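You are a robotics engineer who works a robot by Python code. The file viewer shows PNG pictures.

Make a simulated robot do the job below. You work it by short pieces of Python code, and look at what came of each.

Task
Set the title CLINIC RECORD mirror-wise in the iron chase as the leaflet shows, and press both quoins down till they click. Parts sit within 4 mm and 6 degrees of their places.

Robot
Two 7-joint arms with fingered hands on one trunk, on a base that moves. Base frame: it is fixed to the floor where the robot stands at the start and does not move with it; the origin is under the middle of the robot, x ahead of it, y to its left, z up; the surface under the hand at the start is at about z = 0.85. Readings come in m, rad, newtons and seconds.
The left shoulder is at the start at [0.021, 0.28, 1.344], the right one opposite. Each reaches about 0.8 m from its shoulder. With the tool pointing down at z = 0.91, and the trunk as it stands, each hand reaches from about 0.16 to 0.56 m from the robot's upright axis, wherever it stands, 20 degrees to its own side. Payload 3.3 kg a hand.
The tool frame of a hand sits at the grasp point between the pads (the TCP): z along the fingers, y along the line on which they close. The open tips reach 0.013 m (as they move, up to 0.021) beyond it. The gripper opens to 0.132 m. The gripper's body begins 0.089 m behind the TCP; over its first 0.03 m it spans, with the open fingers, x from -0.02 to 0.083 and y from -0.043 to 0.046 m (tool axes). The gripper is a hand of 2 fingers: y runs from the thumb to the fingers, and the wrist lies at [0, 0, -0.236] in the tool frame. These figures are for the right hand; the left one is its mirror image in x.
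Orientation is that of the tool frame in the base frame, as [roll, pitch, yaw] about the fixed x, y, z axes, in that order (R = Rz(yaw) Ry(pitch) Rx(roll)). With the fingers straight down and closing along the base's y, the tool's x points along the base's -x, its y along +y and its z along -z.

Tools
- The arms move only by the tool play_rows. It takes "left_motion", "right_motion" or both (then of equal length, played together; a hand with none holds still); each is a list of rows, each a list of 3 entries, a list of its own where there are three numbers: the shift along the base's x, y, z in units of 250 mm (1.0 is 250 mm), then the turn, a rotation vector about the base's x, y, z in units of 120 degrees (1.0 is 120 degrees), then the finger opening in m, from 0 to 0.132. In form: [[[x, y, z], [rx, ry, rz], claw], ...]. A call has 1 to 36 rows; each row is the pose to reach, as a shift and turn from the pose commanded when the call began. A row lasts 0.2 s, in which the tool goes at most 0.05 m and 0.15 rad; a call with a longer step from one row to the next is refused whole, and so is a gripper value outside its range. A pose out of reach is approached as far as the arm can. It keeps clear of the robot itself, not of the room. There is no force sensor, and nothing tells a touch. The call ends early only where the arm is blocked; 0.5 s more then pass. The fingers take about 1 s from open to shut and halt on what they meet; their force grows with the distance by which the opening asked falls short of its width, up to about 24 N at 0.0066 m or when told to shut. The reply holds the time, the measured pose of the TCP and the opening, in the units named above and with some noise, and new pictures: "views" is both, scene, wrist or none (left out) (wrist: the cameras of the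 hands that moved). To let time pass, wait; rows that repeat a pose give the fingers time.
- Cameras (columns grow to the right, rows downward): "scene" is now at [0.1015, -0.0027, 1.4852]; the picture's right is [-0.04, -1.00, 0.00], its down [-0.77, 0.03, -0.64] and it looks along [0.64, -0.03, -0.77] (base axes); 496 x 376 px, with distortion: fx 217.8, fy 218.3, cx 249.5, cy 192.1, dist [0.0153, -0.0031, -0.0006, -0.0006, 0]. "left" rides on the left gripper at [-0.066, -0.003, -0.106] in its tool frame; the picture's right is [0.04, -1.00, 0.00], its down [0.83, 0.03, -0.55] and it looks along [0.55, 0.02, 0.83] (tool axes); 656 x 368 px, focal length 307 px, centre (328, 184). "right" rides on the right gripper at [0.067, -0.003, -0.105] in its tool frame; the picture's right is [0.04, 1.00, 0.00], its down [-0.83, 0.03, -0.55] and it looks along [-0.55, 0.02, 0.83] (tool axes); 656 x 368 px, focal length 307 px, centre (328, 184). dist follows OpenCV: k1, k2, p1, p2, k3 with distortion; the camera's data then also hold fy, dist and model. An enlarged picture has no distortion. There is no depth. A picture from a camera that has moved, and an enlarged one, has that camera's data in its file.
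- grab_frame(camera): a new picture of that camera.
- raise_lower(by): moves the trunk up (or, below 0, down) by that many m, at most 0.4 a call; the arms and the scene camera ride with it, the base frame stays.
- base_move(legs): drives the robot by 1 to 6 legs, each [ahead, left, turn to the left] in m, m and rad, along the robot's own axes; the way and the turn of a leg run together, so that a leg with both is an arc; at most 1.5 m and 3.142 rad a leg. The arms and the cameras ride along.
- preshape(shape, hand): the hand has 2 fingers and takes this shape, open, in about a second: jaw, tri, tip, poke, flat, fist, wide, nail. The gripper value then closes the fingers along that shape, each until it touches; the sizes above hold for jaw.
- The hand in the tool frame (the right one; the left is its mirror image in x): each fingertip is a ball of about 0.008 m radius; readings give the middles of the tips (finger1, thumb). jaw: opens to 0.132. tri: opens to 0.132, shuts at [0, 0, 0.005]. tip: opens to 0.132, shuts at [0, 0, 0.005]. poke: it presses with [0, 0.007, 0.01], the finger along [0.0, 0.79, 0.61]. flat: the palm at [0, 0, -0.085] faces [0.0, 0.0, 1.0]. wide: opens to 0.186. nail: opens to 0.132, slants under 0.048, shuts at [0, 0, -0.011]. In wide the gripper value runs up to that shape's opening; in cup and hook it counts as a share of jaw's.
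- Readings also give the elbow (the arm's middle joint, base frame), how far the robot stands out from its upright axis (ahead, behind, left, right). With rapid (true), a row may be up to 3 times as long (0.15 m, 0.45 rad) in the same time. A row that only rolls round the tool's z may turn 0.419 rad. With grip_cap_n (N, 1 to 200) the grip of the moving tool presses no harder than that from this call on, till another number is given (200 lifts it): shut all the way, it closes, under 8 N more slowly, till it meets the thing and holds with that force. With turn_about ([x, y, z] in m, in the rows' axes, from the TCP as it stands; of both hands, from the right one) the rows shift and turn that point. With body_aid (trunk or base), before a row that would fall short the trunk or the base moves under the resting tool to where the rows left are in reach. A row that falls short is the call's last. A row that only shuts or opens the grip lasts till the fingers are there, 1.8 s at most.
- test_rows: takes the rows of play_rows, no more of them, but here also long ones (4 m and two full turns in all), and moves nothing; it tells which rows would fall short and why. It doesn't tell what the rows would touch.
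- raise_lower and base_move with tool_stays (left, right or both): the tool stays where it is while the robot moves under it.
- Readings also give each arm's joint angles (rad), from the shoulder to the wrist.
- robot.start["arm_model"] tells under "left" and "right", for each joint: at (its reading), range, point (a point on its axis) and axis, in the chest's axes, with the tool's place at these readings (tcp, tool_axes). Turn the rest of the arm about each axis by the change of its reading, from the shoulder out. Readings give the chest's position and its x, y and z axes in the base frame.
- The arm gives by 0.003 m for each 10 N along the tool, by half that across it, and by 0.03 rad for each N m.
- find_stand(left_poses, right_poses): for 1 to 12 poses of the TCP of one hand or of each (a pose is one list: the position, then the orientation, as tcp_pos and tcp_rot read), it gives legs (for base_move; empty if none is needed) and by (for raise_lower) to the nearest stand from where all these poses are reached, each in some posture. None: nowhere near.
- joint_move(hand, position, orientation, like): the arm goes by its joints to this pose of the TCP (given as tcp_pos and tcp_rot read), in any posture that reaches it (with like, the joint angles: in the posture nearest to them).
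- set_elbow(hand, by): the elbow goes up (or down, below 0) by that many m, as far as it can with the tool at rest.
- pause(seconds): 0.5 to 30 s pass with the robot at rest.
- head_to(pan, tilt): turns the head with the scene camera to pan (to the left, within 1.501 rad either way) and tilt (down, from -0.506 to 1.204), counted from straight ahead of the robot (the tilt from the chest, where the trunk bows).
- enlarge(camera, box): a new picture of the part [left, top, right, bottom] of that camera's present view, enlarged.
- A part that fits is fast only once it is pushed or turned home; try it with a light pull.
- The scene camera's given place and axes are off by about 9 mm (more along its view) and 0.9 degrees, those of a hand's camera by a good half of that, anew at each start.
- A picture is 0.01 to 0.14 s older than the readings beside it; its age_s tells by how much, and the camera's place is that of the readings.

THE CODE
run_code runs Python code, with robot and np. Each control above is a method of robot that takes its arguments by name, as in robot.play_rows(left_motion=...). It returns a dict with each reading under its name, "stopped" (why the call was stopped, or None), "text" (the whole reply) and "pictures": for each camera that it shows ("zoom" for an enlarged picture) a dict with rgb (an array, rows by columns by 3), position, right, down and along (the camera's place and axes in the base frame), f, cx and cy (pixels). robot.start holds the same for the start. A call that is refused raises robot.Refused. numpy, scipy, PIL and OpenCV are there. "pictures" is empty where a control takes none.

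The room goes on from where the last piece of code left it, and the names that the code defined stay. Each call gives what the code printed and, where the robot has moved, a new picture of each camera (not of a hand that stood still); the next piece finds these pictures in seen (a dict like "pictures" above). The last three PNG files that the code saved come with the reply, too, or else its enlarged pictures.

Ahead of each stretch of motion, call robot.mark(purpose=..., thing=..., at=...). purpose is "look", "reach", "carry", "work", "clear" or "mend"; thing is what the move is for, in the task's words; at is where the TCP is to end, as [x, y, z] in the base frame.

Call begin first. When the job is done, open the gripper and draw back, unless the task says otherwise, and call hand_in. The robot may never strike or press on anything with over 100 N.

Request:
begin()

```text
The code runs in /workdir/runs/start0.
clock: 0.0
left_tcp_pos: [0.292, 0.1897, 1.1684]
left_tcp_rot: [-3.139, -0.002, 3.141]
left_width: 0.1317
left_shape: jaw
left_fingertips: [[0.0002, 0.0737, 0.0038], [0.0002, -0.0751, 0.0049]]
left_joint angles: [2.279, 0.475, -1.852, 2.246, -1.215, 0.517, -1.365]
left_elbow: [0.2311, 0.388, 1.513]
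right_tcp_pos: [0.3387, -0.0717, 1.0906]
right_tcp_rot: [-3.141, -0.001, -3.141]
right_width: 0.1319
right_shape: jaw
right_fingertips: [[0.0003, 0.0739, 0.0048], [-0.0004, -0.073, 0.0044]]
right_joint angles: [1.887, 0.063, -1.749, 1.754, -1.358, 0.276, 1.693]
right_elbow: [0.3006, -0.2701, 1.4324]
trunk travel left (down, up): [-0.625, 0.136]
robot x, y, heading: [-0.0001, -0.0015, 0.004]
stands out: [0.383, 0.28, 0.453, 0.339]
chest position: [0.0059, 0.001, 1.3436]
chest axes: [[1.0, 0.0, -0.0068], [0.0, 1.0, -0.0007], [0.0068, 0.0007, 1.0]]
head pan, tilt: [-0.044, 0.871]
at 0 s; pictures: scene, right, left
```

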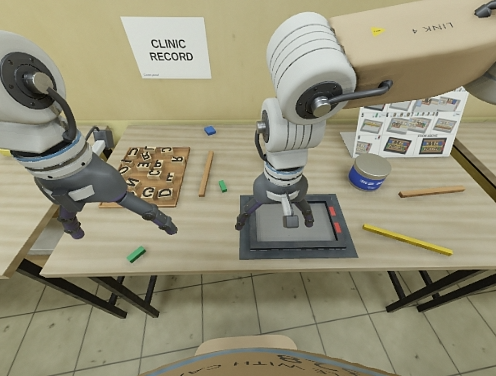

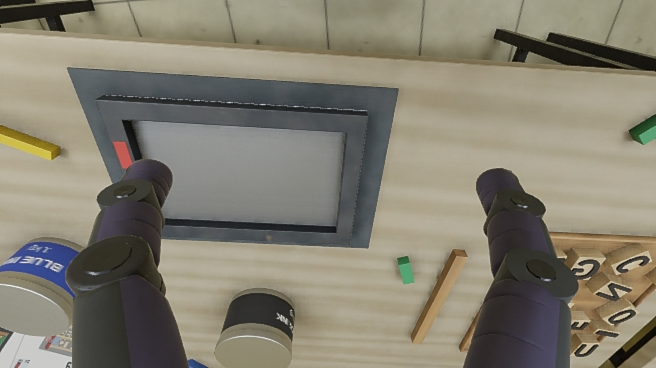

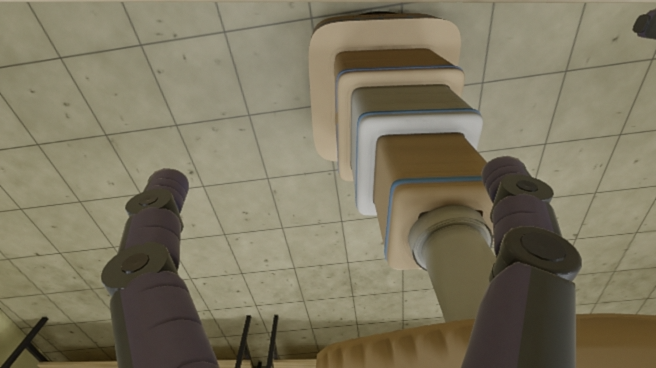

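```python
from PIL import Image
import cv2
print(robot.start.keys())
print({k:v for k,v in robot.start['pictures']['scene'].items() if k!='rgb'})
def save(p,name,s=1):
    im=Image.fromarray(p['rgb'].astype(np.uint8))
    if s!=1: im=im.resize((int(im.width*s),int(im.height*s)),Image.LANCZOS)
    im.save(name)
z=robot.enlarge(camera='scene',box=[345,80,480,170]); print(z['text']); save(z['pictures']['zoom'],'a.png')
z=robot.enlarge(camera='scene',box=[90,130,230,225]); save(z['pictures']['zoom'],'b.png')
z=robot.enlarge(camera='scene',box=[225,170,375,270]); save(z['pictures']['zoom'],'c.png')
```

```text
dict_keys(['stopped', 'text', 'clock', 'left_tcp_pos', 'left_tcp_rot', 'left_width', 'left_shape', 'left_fingertips', 'left_joint angles', 'left_elbow', 'right_tcp_pos', 'right_tcp_rot', 'right_width', 'right_shape', 'right_fingertips', 'right_joint angles', 'right_elbow', 'trunk travel left (down, up)', 'robot x, y, heading', 'stands out', 'chest position', 'chest axes', 'head pan, tilt', 'pictures', 'arm_model'])
{'position': array([ 0.1015, -0.0027,  1.4852]), 'right': array([-4.44e-02, -9.99e-01,  9.00e-04]), 'down': array([-0.7667,  0.0336, -0.6411]), 'along': array([ 0.6404, -0.0291, -0.7675]), 'f': 217.8, 'cx': 249.5, 'cy': 192.1, 'fy': 218.3, 'dist': array([ 0.0153, -0.0031, -0.0006, -0.0006,  0.    ]), 'model': 'radial', 'age_s': 0.018}
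3.73 times; it has an f, cx and cy of its own
at 0 s; pictures: a.png, b.png, c.png
```

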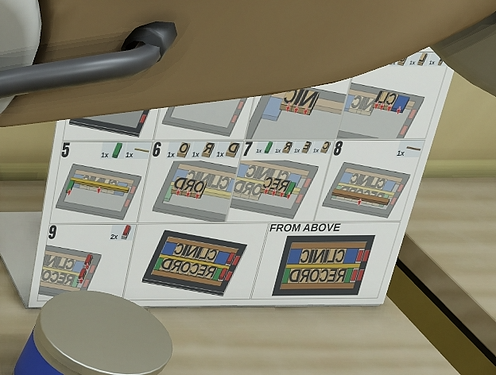

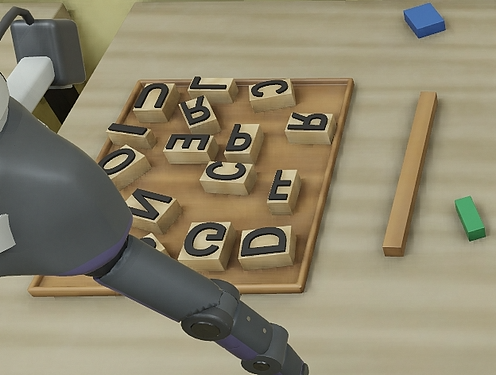

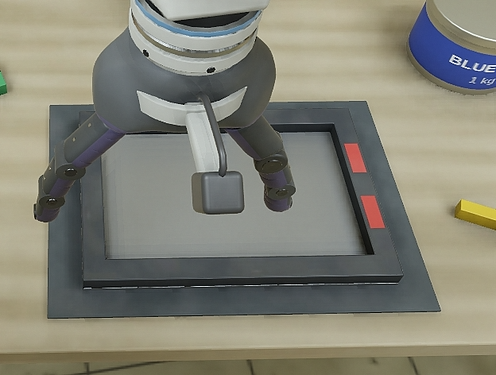

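```python
z=robot.enlarge(camera='scene',box=[405,130,455,165]); print(z['text']); save(z['pictures']['zoom'],'a.png',2)
z=robot.enlarge(camera='scene',box=[352,112,422,165]); save(z['pictures']['zoom'],'b.png',2)
z=robot.enlarge(camera='scene',box=[400,88,470,141]); save(z['pictures']['zoom'],'c.png',2)
print(z['pictures']['zoom']['rgb'].shape)
print(robot.start['arm_model'])
```

```text
10.10 times; it has an f, cx and cy of its own
(375, 496, 3)
{'left': {'at': [2.27923, 0.47438, -1.85232, 2.24572, -1.21423, 0.51609, -1.3645], 'range': [[-1.15192, 2.96706], [-0.40143, 2.56563], [-2.56563, 2.56563], [0.03491, 2.51327], [-1.46608, 1.46608], [-2.00713, 2.00713], [-3.00197, 3.00197]], 'point': [[0.0152, 0.2132, 0.0011], [0.0152, 0.2793, 0.0011], [0.074, 0.3191, 0.052], [0.2259, 0.388, 0.1726], [0.2459, 0.1944, 0.1266], [0.2807, 0.1873, 0.0654], [0.2812, 0.1873, 0.0104]], 'axis': [[0.0, -1.0, -0.0007], [-0.6534, -0.0005, 0.757], [-0.6734, -0.4564, -0.5816], [0.5316, 0.2477, -0.81], [-0.8468, 0.1777, -0.5014], [0.204, 0.979, 0.0024], [-0.0094, -0.0005, 1.0]], 'slides': [False, False, False, False, False, False, False], 'tcp': [0.2829, 0.1874, -0.171], 'tool_axes': [[-1.0, -0.0008, -0.0094], [-0.0008, 1.0, 0.0004], [0.0094, 0.0005, -1.0]]}, 'right': {'at': [1.88618, 0.06353, -1.74969, 1.75475, -1.35787, 0.27489, 1.69297], 'range': [[-1.15192, 2.96706], [-0.40143, 2.56563], [-2.56563, 2.56563], [0.03491, 2.51327], [-1.46608, 1.46608], [-2.00713, 2.00713], [-3.00197, 3.00197]], 'point': [[0.0152, -0.2151, 0.0008], [0.0152, -0.2812, 0.0008], [0.098, -0.2867, 0.0281], [0.2944, -0.2719, 0.0877], [0.3095, -0.0751, 0.0553], [0.3292, -0.0727, -0.0126], [0.3297, -0.0727, -0.0676]], 'axis': [[0.0, -1.0, -0.0007], [0.3136, 0.0007, -0.9495], [0.9476, -0.0637, 0.3129], [-0.2979, 0.1769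, 0.9381], [0.9527, 0.1171, 0.2805], [-0.1218, 0.9925, -0.0006], [0.0093, 0.0006, -1.0]], 'slides': [False, False, False, False, False, False, False], 'tcp': [0.3314, -0.0726, -0.2489], 'tool_axes': [[-1.0, 0.0, -0.0093], [0.0, 1.0, 0.0006], [0.0093, 0.0006, -1.0]]}}
at 0 s; pictures: a.png, b.png, c.png
```

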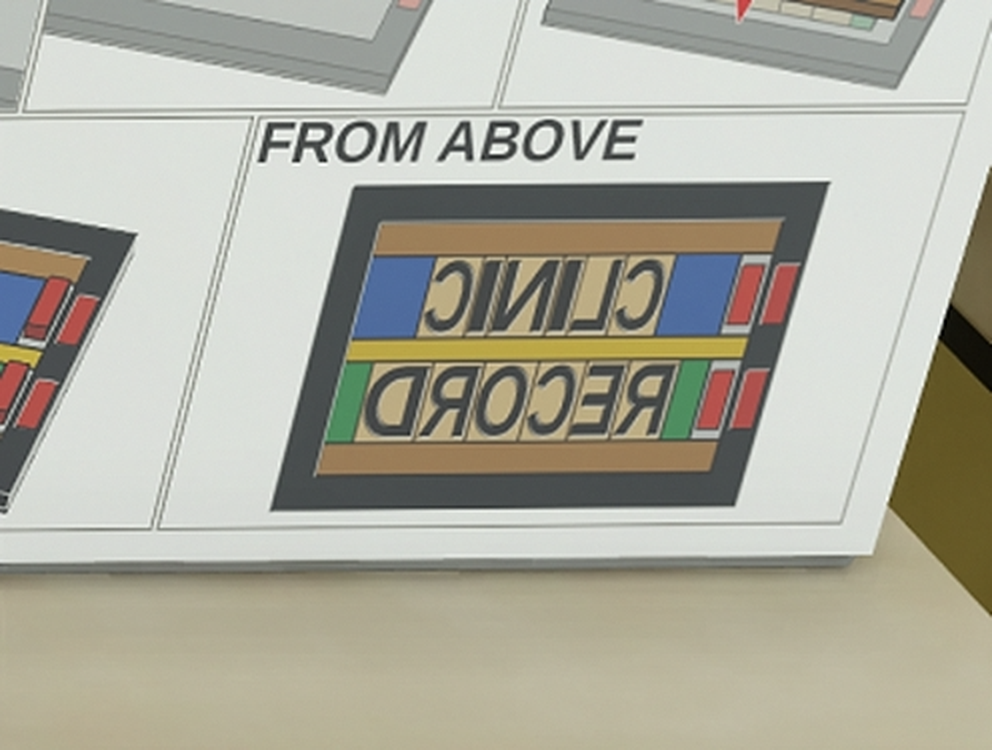

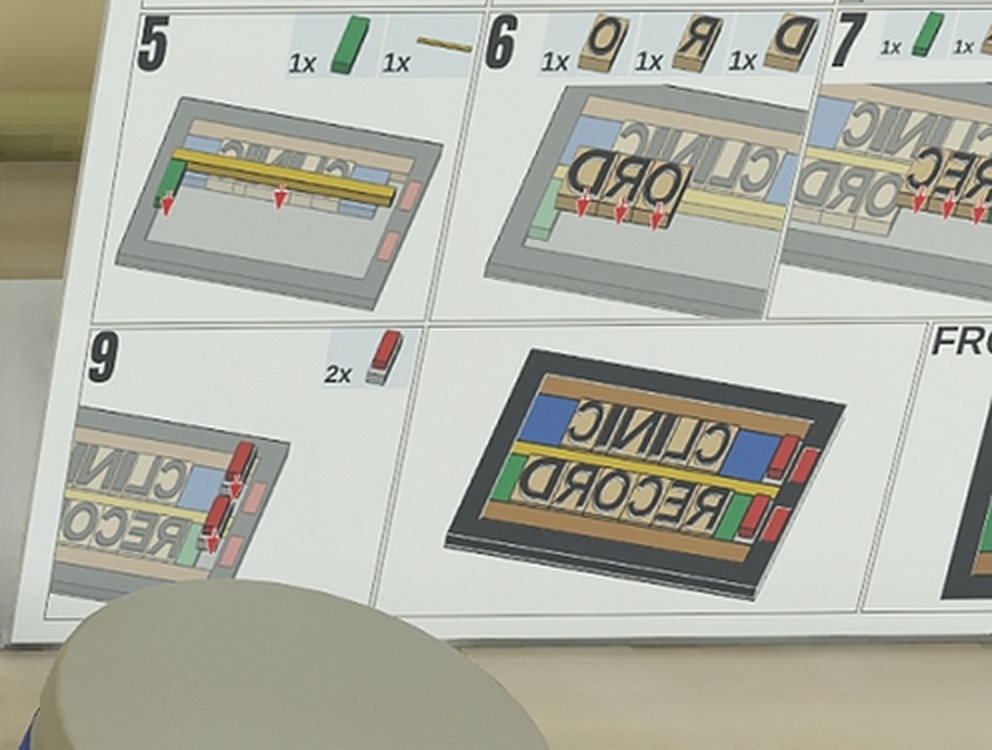

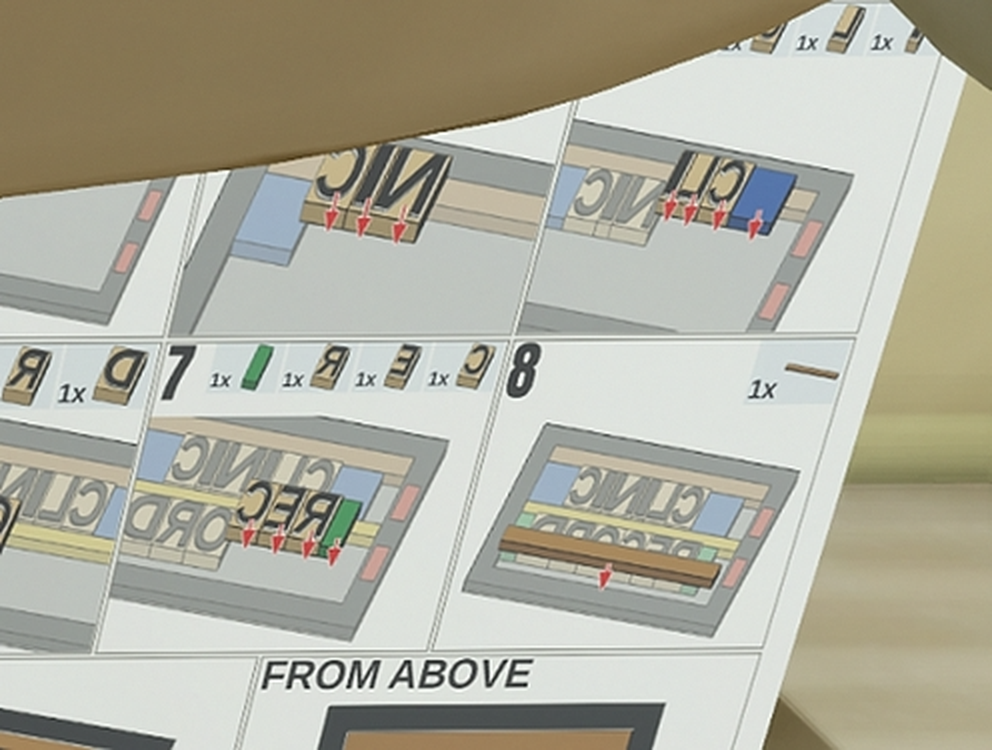

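```python
p=robot.grab_frame(camera='scene')['pictures']['scene']; save(p,'a.png',3)
p=robot.grab_frame(camera='right')['pictures']['right']; save(p,'b.png',2)
z=robot.enlarge(camera='right',box=[60,40,420,260]); save(z['pictures']['zoom'],'c.png',2)
```

```text
at 0 s; pictures: a.png, b.png, c.png
```

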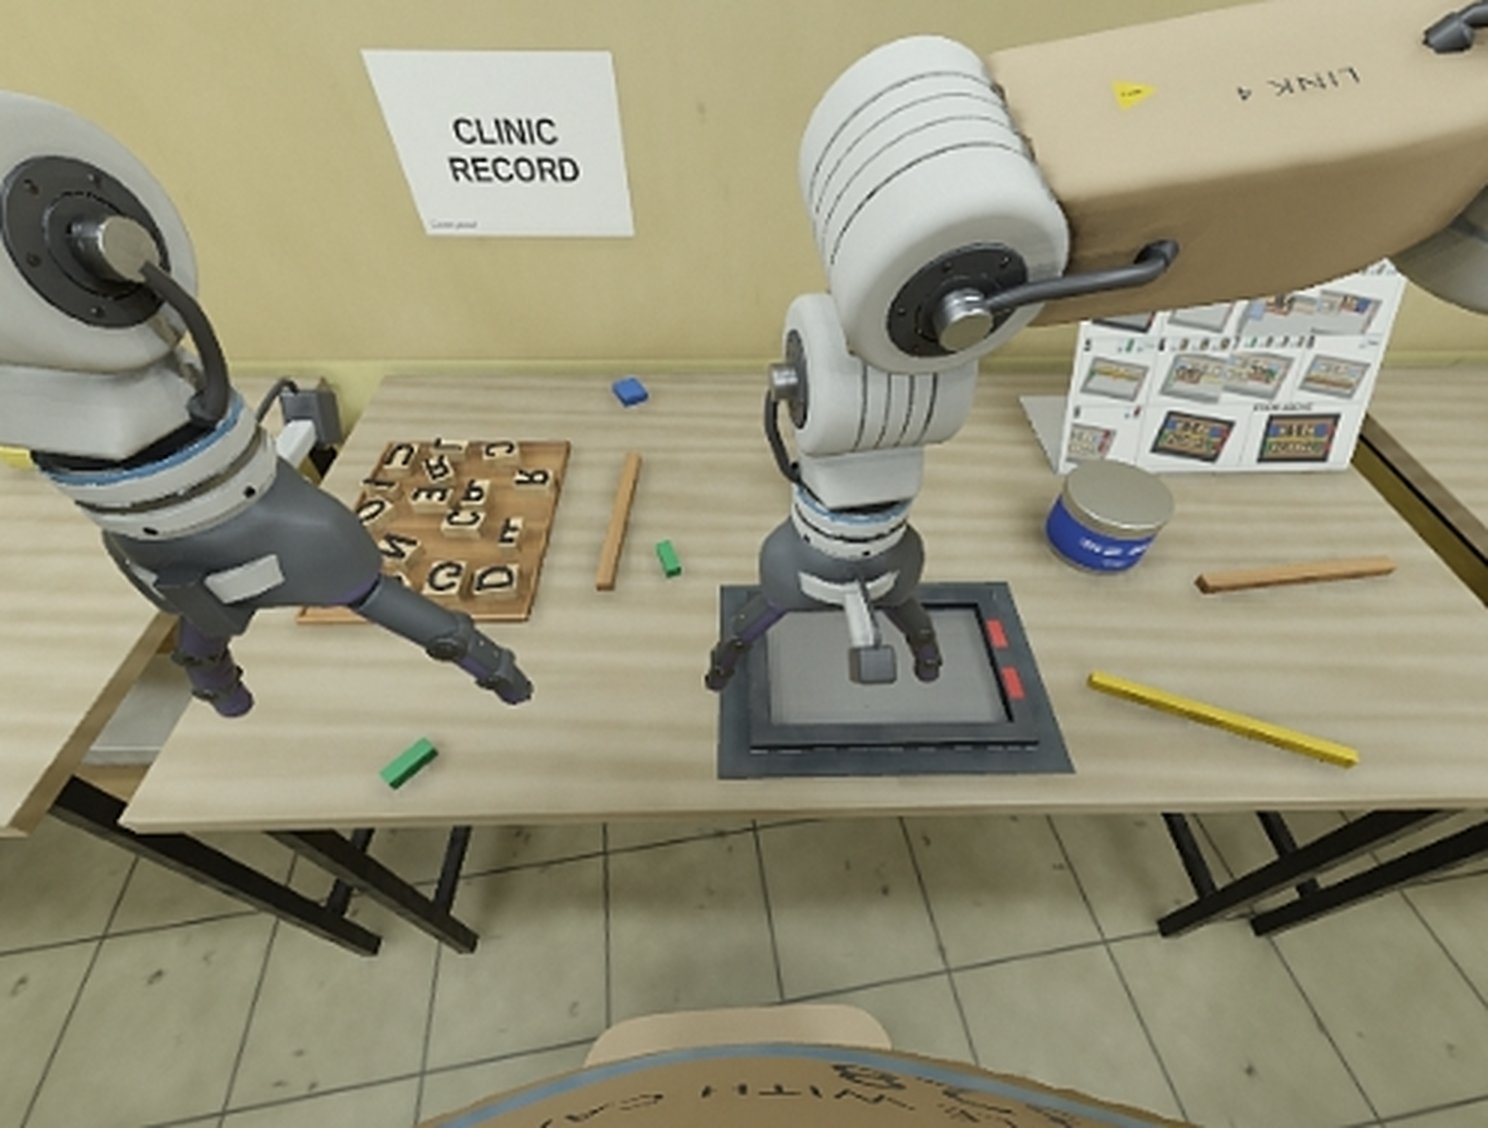

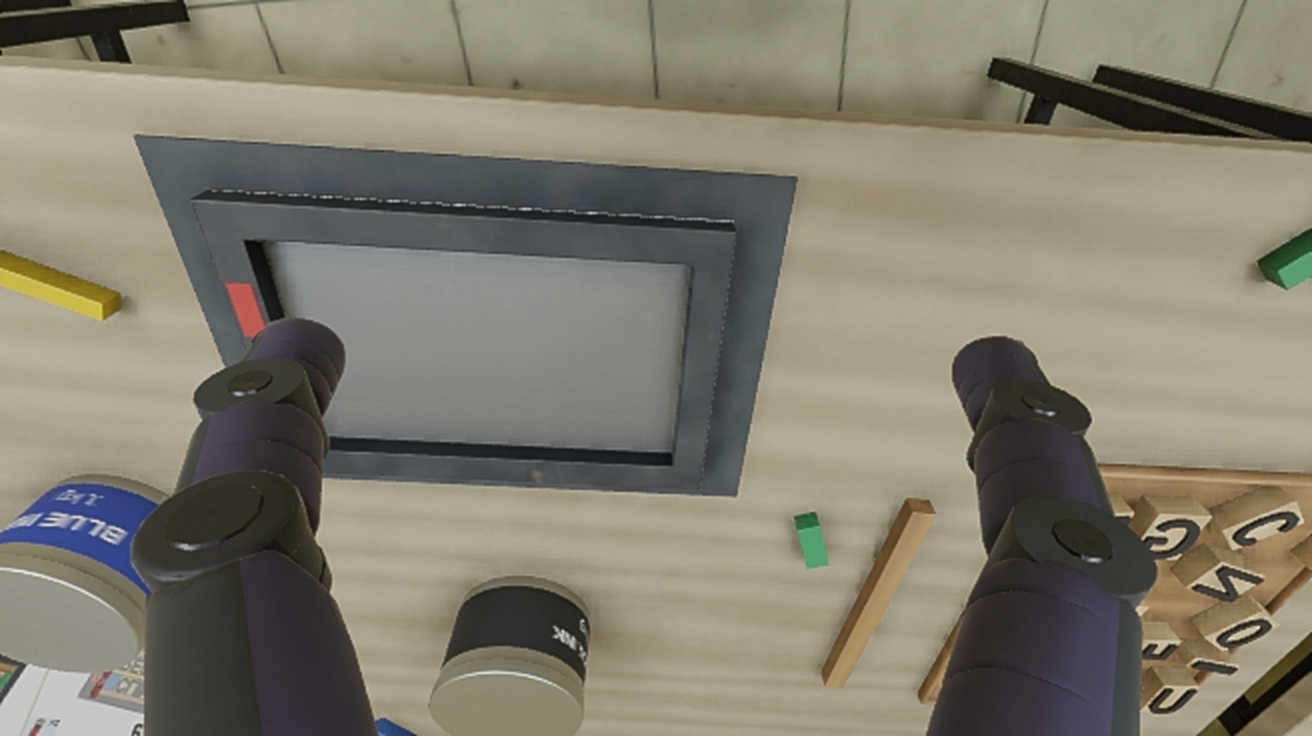

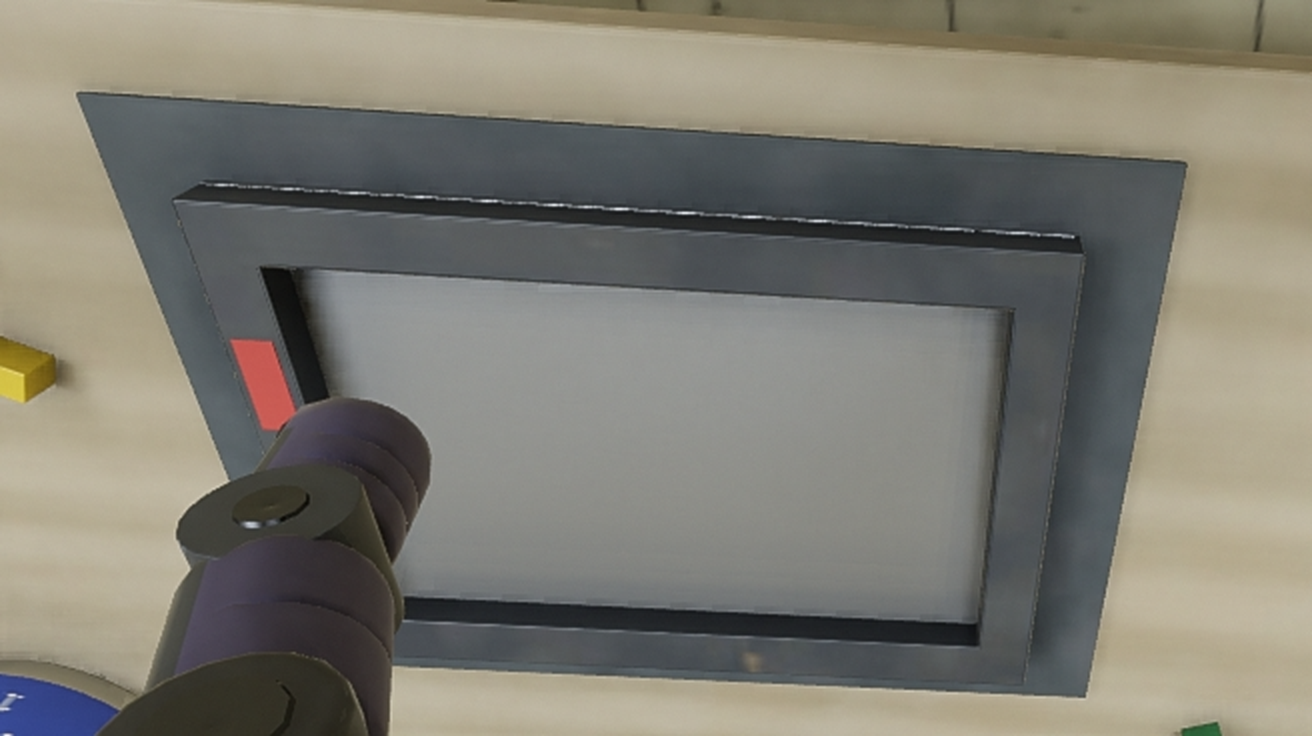

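```python
from scipy.spatial.transform import Rotation as Rot
np.set_printoptions(precision=4,suppress=True,linewidth=150)
def ray(p,u,v):
    fy=p.get('fy',p['f'])
    x=(u-p['cx'])/p['f']; y=(v-p['cy'])/fy
    if p.get('dist') is not None and np.any(p['dist']):
        K=np.array([[p['f'],0,p['cx']],[0,fy,p['cy']],[0,0,1]])
        x,y=cv2.undistortPoints(np.array([[[u,v]]],float),K,np.array(p['dist']))[0,0]
    d=np.array(p['along'])+x*np.array(p['right'])+y*np.array(p['down'])
    return np.array(p['position']),d/np.linalg.norm(d)
def hit(p,u,v,z):
    o,d=ray(p,u,v); return o+d*(z-o[2])/d[2]
def proj(p,P):
    P=np.atleast_2d(P)-np.array(p['position'])
    x=P@p['right']/(P@p['along']); y=P@p['down']/(P@p['along'])
    if p.get('dist') is not None and np.any(p['dist']):
        k1,k2,p1,p2,k3=p['dist']; r2=x*x+y*y; c=1+k1*r2+k2*r2**2+k3*r2**3
        x,y=x*c+2*p1*x*y+p2*(r2+2*x*x), y*c+p1*(r2+2*y*y)+2*p2*x*y
    return np.stack([p['cx']+p['f']*x,p['cy']+p.get('fy',p['f'])*y],-1)
def tri(obs):
    A=np.zeros((3,3));b=np.zeros(3)
    for p,u,v in obs:
        o,d=ray(p,u,v); M=np.eye(3)-np.outer(d,d); A+=M;b+=M@o
    P=np.linalg.solve(A,b)
    return P,[np.linalg.norm(np.cross(P-ray(p,u,v)[0],ray(p,u,v)[1])) for p,u,v in obs]
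S0=robot.grab_frame(camera='scene')['pictures']['scene']
R0=robot.grab_frame(camera='right')['pictures']['right']
print({k:v for k,v in R0.items() if k!='rgb'})
for n,(u,v) in dict(matFL=(720,586),matFR=(1007,582),matNL=(718,778),matNR=(1075,772),bar1a=(605,582),bar1b=(633,455),g1=(668,556),g2=(408,760),b1=(630,390),bar2a=(1200,582),bar2b=(1393,565),ya=(1092,680),yb=(1355,757),trayNL=(297,622),trayNR=(528,620),trayFR=(570,442),trayFL=(388,442),tabNL=(122,825),tabNR=(1480,800),tabFL=(385,375),leafL=(1062,472),leafR=(1352,470),tin=(1100,545)).items():
    print(n,hit(S0,u/3,v/3,0.85))
for n,(u,v) in dict(matNR=(135,135),matNL=(797,177),matFL=(738,496),g1=(811,540),blk=(525,620),b2=(395,728)).items():
    print(n,hit(R0,u/2,v/2,0.85))
print(tri([(S0,718/3,778/3),(R0,797/2,177/2)]),tri([(S0,1075/3,772/3),(R0,135/2,135/2)]),tri([(S0,720/3,586/3),(R0,738/2,496/2)]))
```

```text
{'position': array([ 0.2741, -0.0739,  1.1949]), 'right': array([-0.0415,  0.9992,  0.0003]), 'down': array([0.8325, 0.0344, 0.5529]), 'along': array([ 0.5525,  0.0232, -0.8332]), 'f': 307.2, 'cx': 328.0, 'cy': 184.0, 'age_s': 0.025}
matFL [0.6173 0.0095 0.85  ]
matFR [ 0.6079 -0.3507  0.85  ]
matNL [0.3692 0.0156 0.85  ]
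matNR [ 0.36   -0.3452  0.85  ]
bar1a [0.63   0.1537 0.85  ]
bar1b [0.8746 0.1353 0.85  ]
g1 [0.6703 0.0762 0.85  ]
g2 [0.4029 0.3313 0.85  ]
b1 [1.0406 0.1514 0.85  ]
bar2a [ 0.5973 -0.5909  0.85  ]
bar2b [ 0.6137 -0.8473  0.85  ]
ya [ 0.4644 -0.4031  0.85  ]
yb [ 0.3642 -0.6355  0.85  ]
trayNL [0.5841 0.5118 0.85  ]
trayNR [0.575  0.2398 0.85  ]
trayFR [0.909 0.233 0.85 ]
trayFL [0.9196 0.5074 0.85  ]
tabNL [0.3499 0.5817 0.85  ]
tabNR [ 0.3161 -0.7279  0.85  ]
tabFL [1.099  0.5661 0.85  ]
leafL [ 0.8086 -0.4918  0.85  ]
leafR [ 0.7928 -0.9102  0.85  ]
tin [ 0.6646 -0.4911  0.85  ]
matNR [ 0.364  -0.3507  0.85  ]
matNL [0.3716 0.0091 0.85  ]
matFL [0.6202 0.0047 0.85  ]
g1 [0.6682 0.071  0.85  ]
blk [ 0.7875 -0.1738  0.85  ]
b2 [ 0.9904 -0.332   0.85  ]
(array([0.3799, 0.016 , 0.8231]), [np.float64(0.0007032959088981029), np.float64(0.0007032959088980466)]) (array([ 0.3603, -0.344 ,  0.8556]), [np.float64(0.002624446763301863), np.float64(0.0026244467633017485)]) (array([0.629 , 0.0084, 0.8386]), [np.float64(0.002305078910785142), np.float64(0.0023050789107852453)])
at 0 s; pictures: none, as the robot has not moved
```

```python
L0=robot.grab_frame(camera='left')['pictures']['left']; save(L0,'a.png',2)
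print({k:v for k,v in L0.items() if k!='rgb'})
for P in [[1.02,0.15,0.865],[0.9,0.4,0.865],[0.6,0.4,0.865],[0.5,-0.17,0.865]]:
    r=robot.find_stand(left_poses=[P+[np.pi,0,np.pi]]); print(P,r['text'])
r=robot.find_stand(left_poses=[[0.88,0.45,0.865,np.pi,0,np.pi],[0.5,-0.1,0.865,np.pi,0,np.pi]]); print(r)
z=robot.enlarge(camera='scene',box=[190,115,230,145]); save(z['pictures']['zoom'],'b.png',1)
for z_ in [0.0,0.1,0.2,0.3]: print(hit(S0,245,335,z_),hit(S0,197,350,z_),hit(S0,296,345,z_))
```

```text
{'position': array([0.3565, 0.1875, 1.2728]), 'right': array([-0.0401, -0.9992,  0.0024]), 'down': array([-0.8317,  0.0347,  0.5542]), 'along': array([-0.5538,  0.0203, -0.8324]), 'f': 307.2, 'cx': 328.0, 'cy': 184.0, 'age_s': 0.032}
[1.02, 0.15, 0.865] legs: [[0.225, 0.15, 0.0], [0.0, 0.0, -1.571]]
by: -0.2
[0.9, 0.4, 0.865] legs: [[0.225, 0.15, 0.0], [0.0, 0.0, -1.047]]
by: -0.2
[0.6, 0.4, 0.865] legs: [[0.15, 0.075, 0.0]]
by: -0.1
[0.5, -0.17, 0.865] legs: [[0.15, -0.225, 0.0]]
by: -0.1
{'stopped': None, 'text': 'legs: [[0.225, 0.15, 0.0], [0.0, 0.0, -1.047]]\nby: -0.2', 'legs': [[0.225, 0.15, 0.0], [0.0, 0.0, -1.047]], 'by': -0.2, 'pictures': {}}
[0.2792 0.0137 0.    ] [0.2226 0.28   0.    ] [ 0.2202 -0.2694  0.    ]
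[0.2672 0.0126 0.1   ] [0.2144 0.2609 0.1   ] [ 0.2122 -0.2515  0.1   ]
[0.2553 0.0115 0.2   ] [0.2063 0.2419 0.2   ] [ 0.2042 -0.2335  0.2   ]
[0.2433 0.0104 0.3   ] [0.1981 0.2229 0.3   ] [ 0.1962 -0.2156  0.3   ]
at 0 s; pictures: scene, a.png, b.png
```

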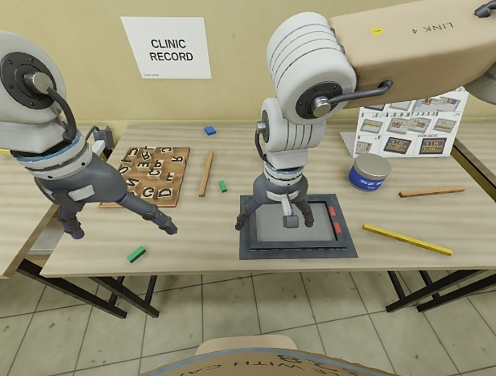

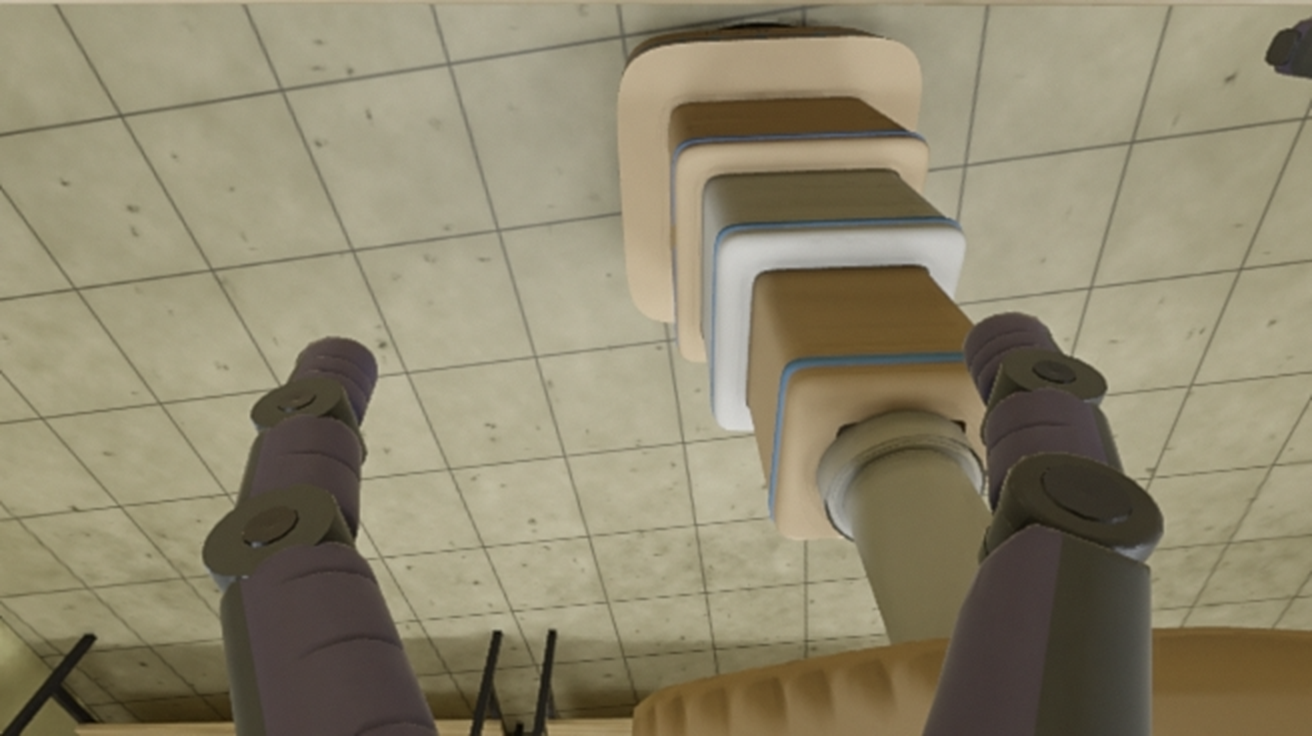

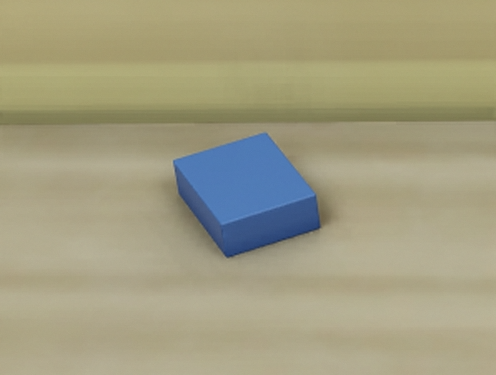

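```python
from scipy.optimize import brentq,least_squares
for n,(a,b,f) in dict(base=((620,95),(921,80),(770,36)),s1=((672,165),(928,150),(800,135)),s2=((716,250),(965,245),(840,222)),neck=((819,480),(984,478),(900,410))).items():
    zz=brentq(lambda z:hit(L0,a[0]/2,a[1]/2,z)[1]+hit(L0,b[0]/2,b[1]/2,z)[1]+0.003,-0.5,1.25)
    print(n,zz,hit(L0,a[0]/2,a[1]/2,zz),hit(L0,f[0]/2,f[1]/2,zz))
for z_ in [0.7,0.75,0.8,0.85]: print(hit(L0,783/2,375/2,z_),hit(L0,880/2,355/2,z_),hit(L0,772/2,525/2,z_))
print(hit(L0,100,2,0.85),hit(L0,600,2,0.85))
z=robot.enlarge(camera='scene',box=[0,230,200,376]); save(z['pictures']['zoom'],'a.png',2)
z=robot.enlarge(camera='scene',box=[296,230,496,376]); save(z['pictures']['zoom'],'b.png',2)
print(hit(S0,372/3,950/3,0),hit(S0,470/3,948/3,0),hit(S0,1165/3,930/3,0),hit(S0,1258/3,928/3,0))
```

```text
base 0.13587889652600538 [0.1648 0.2543 0.1359] [0.2441 0.0028 0.1359]
s1 0.4126711019732696 [0.1193 0.1729 0.4127] [0.152  0.0001 0.4127]
s2 0.6517520686419848 [0.0932 0.132  0.6518] [0.1192 0.0024 0.6518]
neck 0.90182412858234 [-0.007   0.0664  0.9018] [0.0636 0.0126 0.9018]
[-0.0401  0.0586  0.7   ] [-0.0177 -0.0467  0.7   ] [-0.2856  0.0552  0.7   ]
[-0.0054  0.0698  0.75  ] [ 0.015  -0.0262  0.75  ] [-0.2296  0.0667  0.75  ]
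[0.0292 0.0811 0.8   ] [ 0.0477 -0.0058  0.8   ] [-0.1735  0.0783  0.8   ]
[0.0638 0.0923 0.85  ] [0.0803 0.0147 0.85  ] [-0.1175  0.0898  0.85  ]
[0.3451 0.4571 0.85  ] [ 0.3213 -0.1354  0.85  ]
[0.4058 0.7331 0.    ] [0.3996 0.5397 0.    ] [ 0.3703 -0.863   0.    ] [ 0.3666 -1.0526 -0.    ]
at 0 s; pictures: a.png, b.png
```

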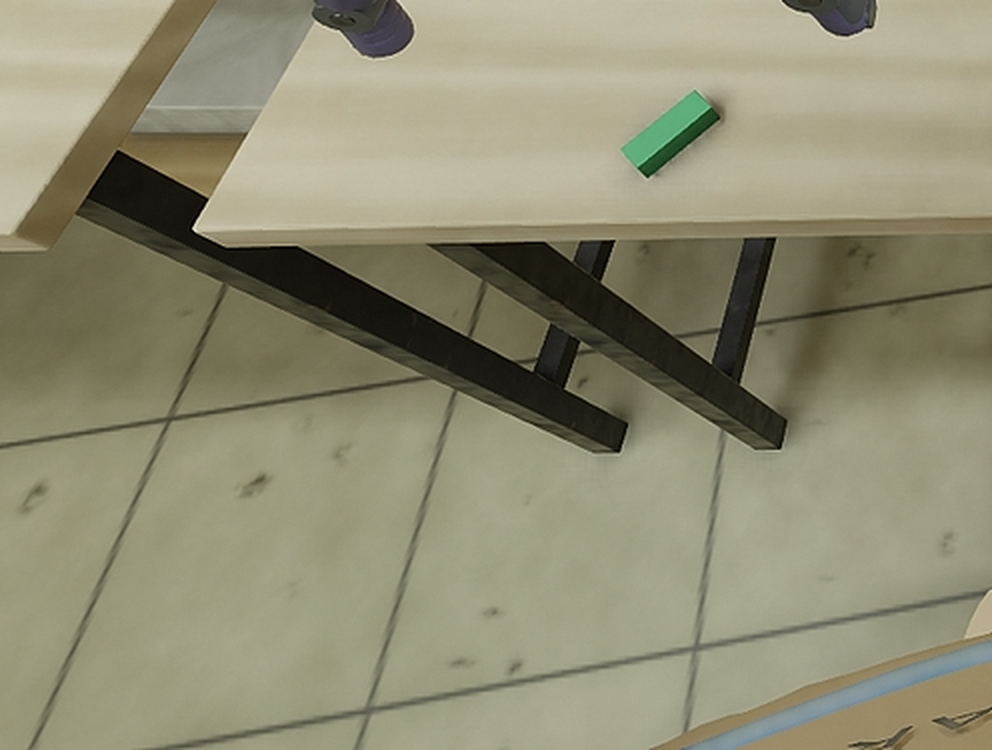

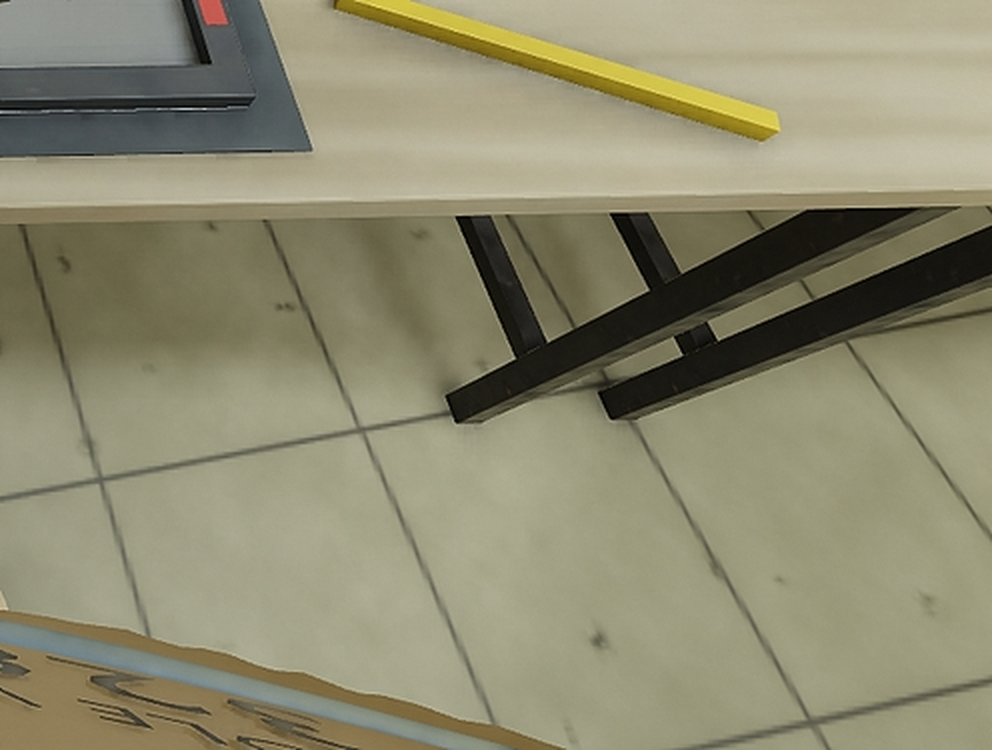

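```python
AM=robot.start['arm_model']
def rodr(a,t):
    a=np.array(a,float);a/=np.linalg.norm(a);K=np.array([[0,-a[2],a[1]],[a[2],0,-a[0]],[-a[1],a[0],0]])
    return np.eye(3)+np.sin(t)*K+(1-np.cos(t))*K@K
def fk(h,q,full=False):
    m=AM[h];R=np.eye(3);t=np.zeros(3);pts=[];axs=[]
    for i in range(7):
        p=np.array(m['point'][i]);a=np.array(m['axis'][i])
        pts.append(R@p+t);axs.append(R@a)
        Ri=rodr(a,q[i]-m['at'][i]); ti=p-Ri@p
        t=R@ti+t;R=R@Ri
    P=R@np.array(m['tcp'])+t;Rt=R@np.array(m['tool_axes']).T
    return (P,Rt,np.array(pts),np.array(axs)) if full else (P,Rt)
def ik(h,P,Rt,q0,n=60,margin=0.03):
    rg=np.array(AM[h]['range']);lo=rg[:,0]+margin;hi=rg[:,1]-margin;q=np.clip(np.array(q0,float),lo,hi)
    for it in range(n):
        p,R,pts,axs=fk(h,q,True)
        e=np.r_[P-p,0.25*Rot.from_matrix(Rt@R.T).as_rotvec()]
        if np.linalg.norm(e)<2e-4: break
        J=np.vstack([np.cross(axs,p-pts).T,0.25*axs.T])
        free=np.ones(7,bool)
        for k in range(3):
            Jf=J*free; dq=Jf.T@np.linalg.solve(Jf@Jf.T+4e-4*np.eye(6),e)
            bad=((q<=lo+1e-9)&(dq<0))|((q>=hi-1e-9)&(dq>0))
            if not bad.any():break
            free&=~bad
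        s=np.abs(dq).max(); 
        if s>0.3:dq*=0.3/s
        q=np.clip(q+dq,lo,hi)
    return q,np.linalg.norm(e)
def Rz(a): return rodr([0,0,1],a)
RD=np.diag([-1.,1,-1])
def Rdown(yaw): return Rz(yaw)@RD
def chest(st):
    x,y,hd,dz=st; return np.array([x,y,1.3436+dz])+Rz(hd)@np.array([0.006,0.002,0]),Rz(hd)@rodr([0,1,0],0.0068)
def reach(h,st,P,Rt,q0=None):
    c,Rc=chest(st)
    return ik(h,Rc.T@(np.array(P)-c),Rc.T@Rt,AM[h]['at'] if q0 is None else q0)
for h in ['left','right']:
    pts=np.array(AM[h]['point']);print(h,np.linalg.norm(pts[3]-pts[1]),np.linalg.norm(pts[5]-pts[3]))
for dz in [-0.1,-0.15,-0.2,-0.25]:
  out=[]
  for ang in [-90,-70,-45,0,45,80]:
    ok=[]
    for r in np.arange(0.15,0.62,0.01):
        P=np.array([0.021+r*np.cos(np.radians(ang)),0.28+r*np.sin(np.radians(ang)),0.865])
        q,e=reach('left',(0,0,0,dz),P,Rdown(np.radians(ang)))
        if e<1e-3: ok.append(r)
    out.append((ang,round(min(ok),2),round(max(ok),2)) if ok else (ang,))
  print(dz,[tuple(map(float,o)) for o in out])
z=robot.enlarge(camera='scene',box=[0,125,60,175]); save(z['pictures']['zoom'],'a.png',1)
z=robot.enlarge(camera='right',box=[150,280,310,368]); save(z['pictures']['zoom'],'b.png',1)
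z=robot.enlarge(camera='right',box=[520,220,656,368]); save(z['pictures']['zoom'],'c.png',2)
```

```text
left 0.292613106336678 0.23404138522919404
right 0.2925589513243442 0.22572498754014805
-0.1 [(-90.0,), (-70.0,), (-45.0, 0.19, 0.45), (0.0, 0.19, 0.51), (45.0, 0.2, 0.51), (80.0, 0.2, 0.54)]
-0.15 [(-90.0,), (-70.0,), (-45.0, 0.22, 0.45), (0.0, 0.22, 0.51), (45.0, 0.31, 0.51), (80.0, 0.22, 0.55)]
-0.2 [(-90.0,), (-70.0, 0.24, 0.26), (-45.0, 0.24, 0.45), (0.0, 0.24, 0.51), (45.0, 0.39, 0.51), (80.0, 0.27, 0.45)]
-0.25 [(-90.0,), (-70.0, 0.24, 0.31), (-45.0, 0.24, 0.45), (0.0, 0.24, 0.51), (45.0, 0.46, 0.49), (80.0, 0.34, 0.4)]
at 0 s; pictures: a.png, b.png, c.png
```

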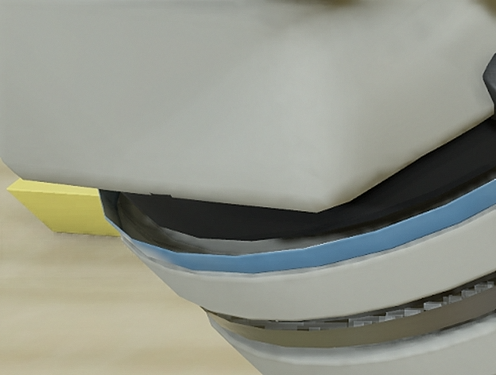

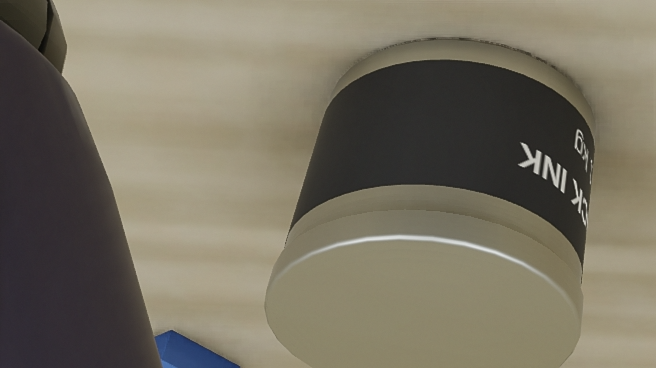

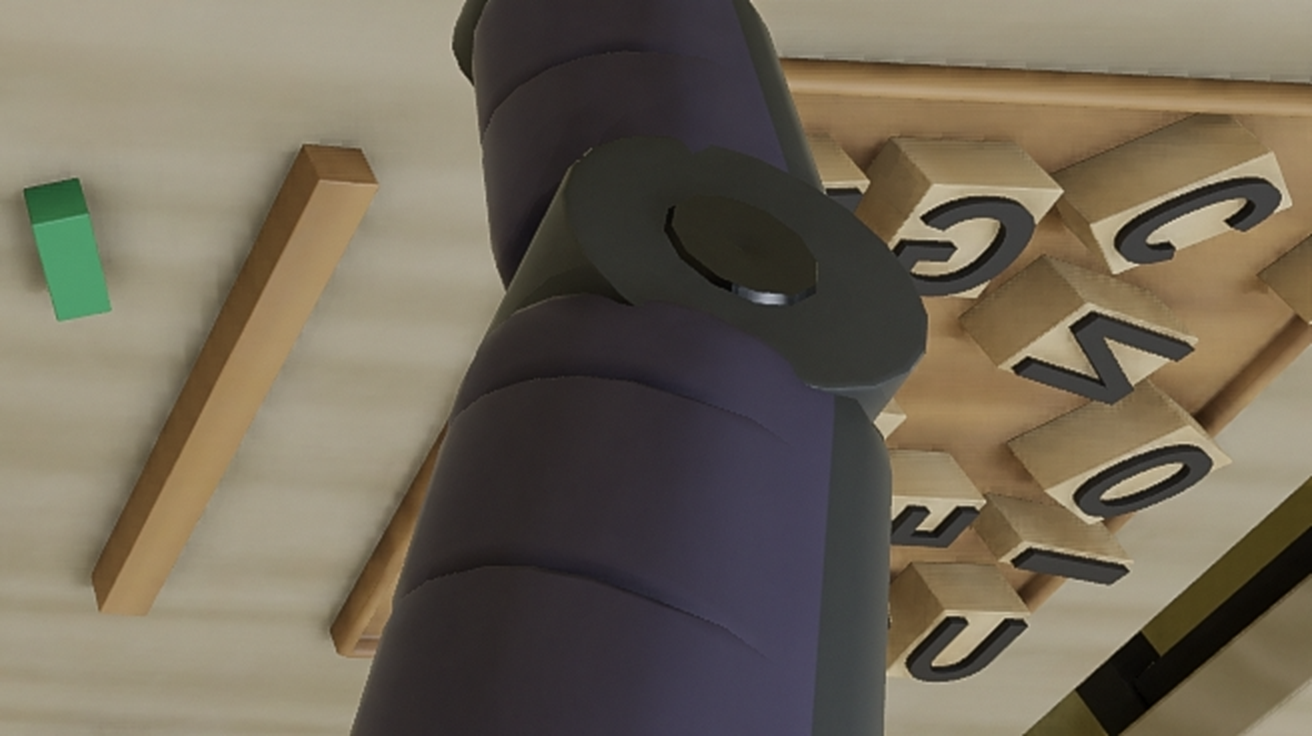

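```python
def rpy2R(r): return Rot.from_euler('xyz',r).as_matrix()
def R2rpy(R): return Rot.from_matrix(R).as_euler('xyz')
def smooth(n):
    t=np.arange(1,n+1)/n; return 0.5*t+0.5*(3*t*t-2*t**3)
d=np.array([0.16,-0.42,1.0])-np.array(robot.start['right_tcp_pos'])
rows=[[list(d*s/0.25),[0,0,-s*np.radians(40)/np.radians(120)],0.132] for s in smooth(12)]
print(robot.test_rows(right_motion=rows)['text'])
```

```text
right hand would fall short: row 7, 8, 9, 10, 11, 12 (row 7: joint 4 at its end (1 is at the shoulder); short by 0.029 m and 0.052 rad; the last pose is in reach with the trunk moved by 0.05 m; with body_aid the robot looks for a place from which the rows are in reach)
right fingertips at the last pose, as now bent (base frame): [[0.207, -0.364, 0.996], [0.111, -0.477, 0.996]]
at 0 s; pictures: scene
```

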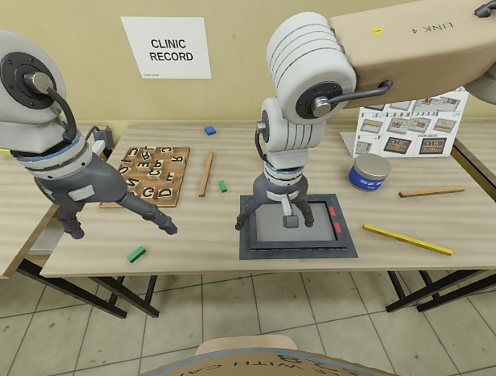

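```python
tgt=np.array([0.12,-0.46,0.92])
d=tgt-np.array(robot.start['right_tcp_pos'])
rows=[[list(d*s/0.25),[0,0,-s*np.radians(40)/np.radians(120)],0.132] for s in smooth(13)]
t=robot.test_rows(right_motion=rows);print(t['text'])
if 'short' not in t['text']:
    robot.mark(purpose='look',thing='leaflet',at=list(tgt))
    r=robot.play_rows(right_motion=rows); print(r['text'])
    S1=robot.grab_frame(camera='scene')['pictures']['scene']; save(S1,'a.png',3)
    z=robot.enlarge(camera='scene',box=[352,75,432,135]); save(z['pictures']['zoom'],'b.png',2)
    z=robot.enlarge(camera='scene',box=[400,75,480,135]); save(z['pictures']['zoom'],'c.png',2)
```

```text
right hand would fall short: row 7, 8, 9, 10, 11 (row 7: joint 3, 4 at its end (1 is at the shoulder); short by 0.012 m and 0.017 rad; another posture of the arm reaches the last pose; with body_aid the robot looks for a place from which the rows are in reach)
right fingertips at the last pose, as now bent (base frame): [[0.167, -0.404, 0.916], [0.071, -0.517, 0.916]]
at 0 s; pictures: scene
```

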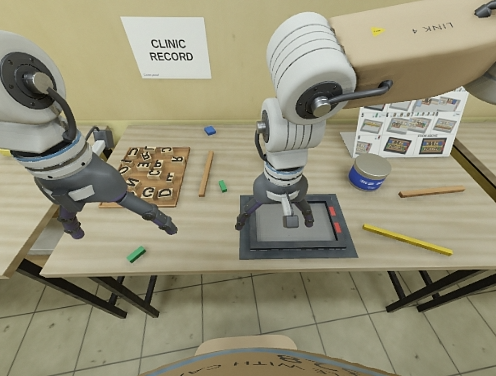

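```python
p0=np.array(robot.start['right_tcp_pos']);sh=np.array([0.021,-0.28])
r0=np.linalg.norm(p0[:2]-sh);a0=np.arctan2(*(p0[:2]-sh)[::-1])
rows=[]
for s in smooth(14):
    a=a0+s*(np.radians(-45)-a0);rr=r0+s*(0.29-r0)
    P=np.r_[sh+rr*np.array([np.cos(a),np.sin(a)]),p0[2]+s*(0.98-p0[2])]
    rows.append([list((P-p0)/0.25),[0,0,-s*50/120],0.132])
tgt=P
t=robot.test_rows(right_motion=rows);print(t['text'],P)
if 'would fall short' not in t['text']:
    robot.mark(purpose='look',thing='leaflet',at=list(tgt))
    r=robot.play_rows(right_motion=rows); print(r['text'])
    S1=robot.grab_frame(camera='scene')['pictures']['scene']; save(S1,'a.png',3)
    z=robot.enlarge(camera='scene',box=[352,75,432,135]); save(z['pictures']['zoom'],'b.png',2)
    z=robot.enlarge(camera='scene',box=[400,75,480,135]); save(z['pictures']['zoom'],'c.png',2)
```

```text
every row is in reach
right fingertips at the last pose, as now bent (base frame): [[0.282, -0.438, 0.976], [0.168, -0.533, 0.976]] [ 0.2261 -0.4851  0.98  ]
clock: 3.9
left_tcp_pos: [0.2912, 0.1867, 1.1696]
left_tcp_rot: [-3.14, -0.002, 3.141]
left_width: 0.1317
left_shape: jaw
left_fingertips: [[0.0002, 0.0737, 0.0038], [0.0002, -0.0751, 0.0049]]
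left_joint angles: [2.274, 0.475, -1.857, 2.241, -1.215, 0.511, -1.372]
left_elbow: [0.2312, 0.3894, 1.5109]
right_tcp_pos: [0.2262, -0.4838, 0.9799]
right_tcp_rot: [-3.139, -0.001, 2.273]
right_width: 0.1319
right_shape: jaw
right_fingertips: [[0.0003, 0.0739, 0.0048], [-0.0004, -0.073, 0.0044]]
right_joint angles: [1.925, 1.555, -2.197, 2.114, -1.33, -0.14, 1.412]
right_elbow: [0.0523, -0.5714, 1.3413]
right joints allow a turn about the tool's z of: [1.571, -4.363]
trunk travel left (down, up): [-0.625, 0.136]
robot x, y, heading: [-0.0001, -0.0015, 0.004]
stands out: [0.383, 0.28, 0.451, 0.636]
chest position: [0.0052, -0.0013, 1.3459]
chest axes: [[1.0, -0.0001, -0.0056], [0.0001, 1.0, 0.0014], [0.0056, -0.0014, 1.0]]
head pan, tilt: [-0.044, 0.871]
at 4 s; pictures: scene, right, a.png, b.png, c.png
```

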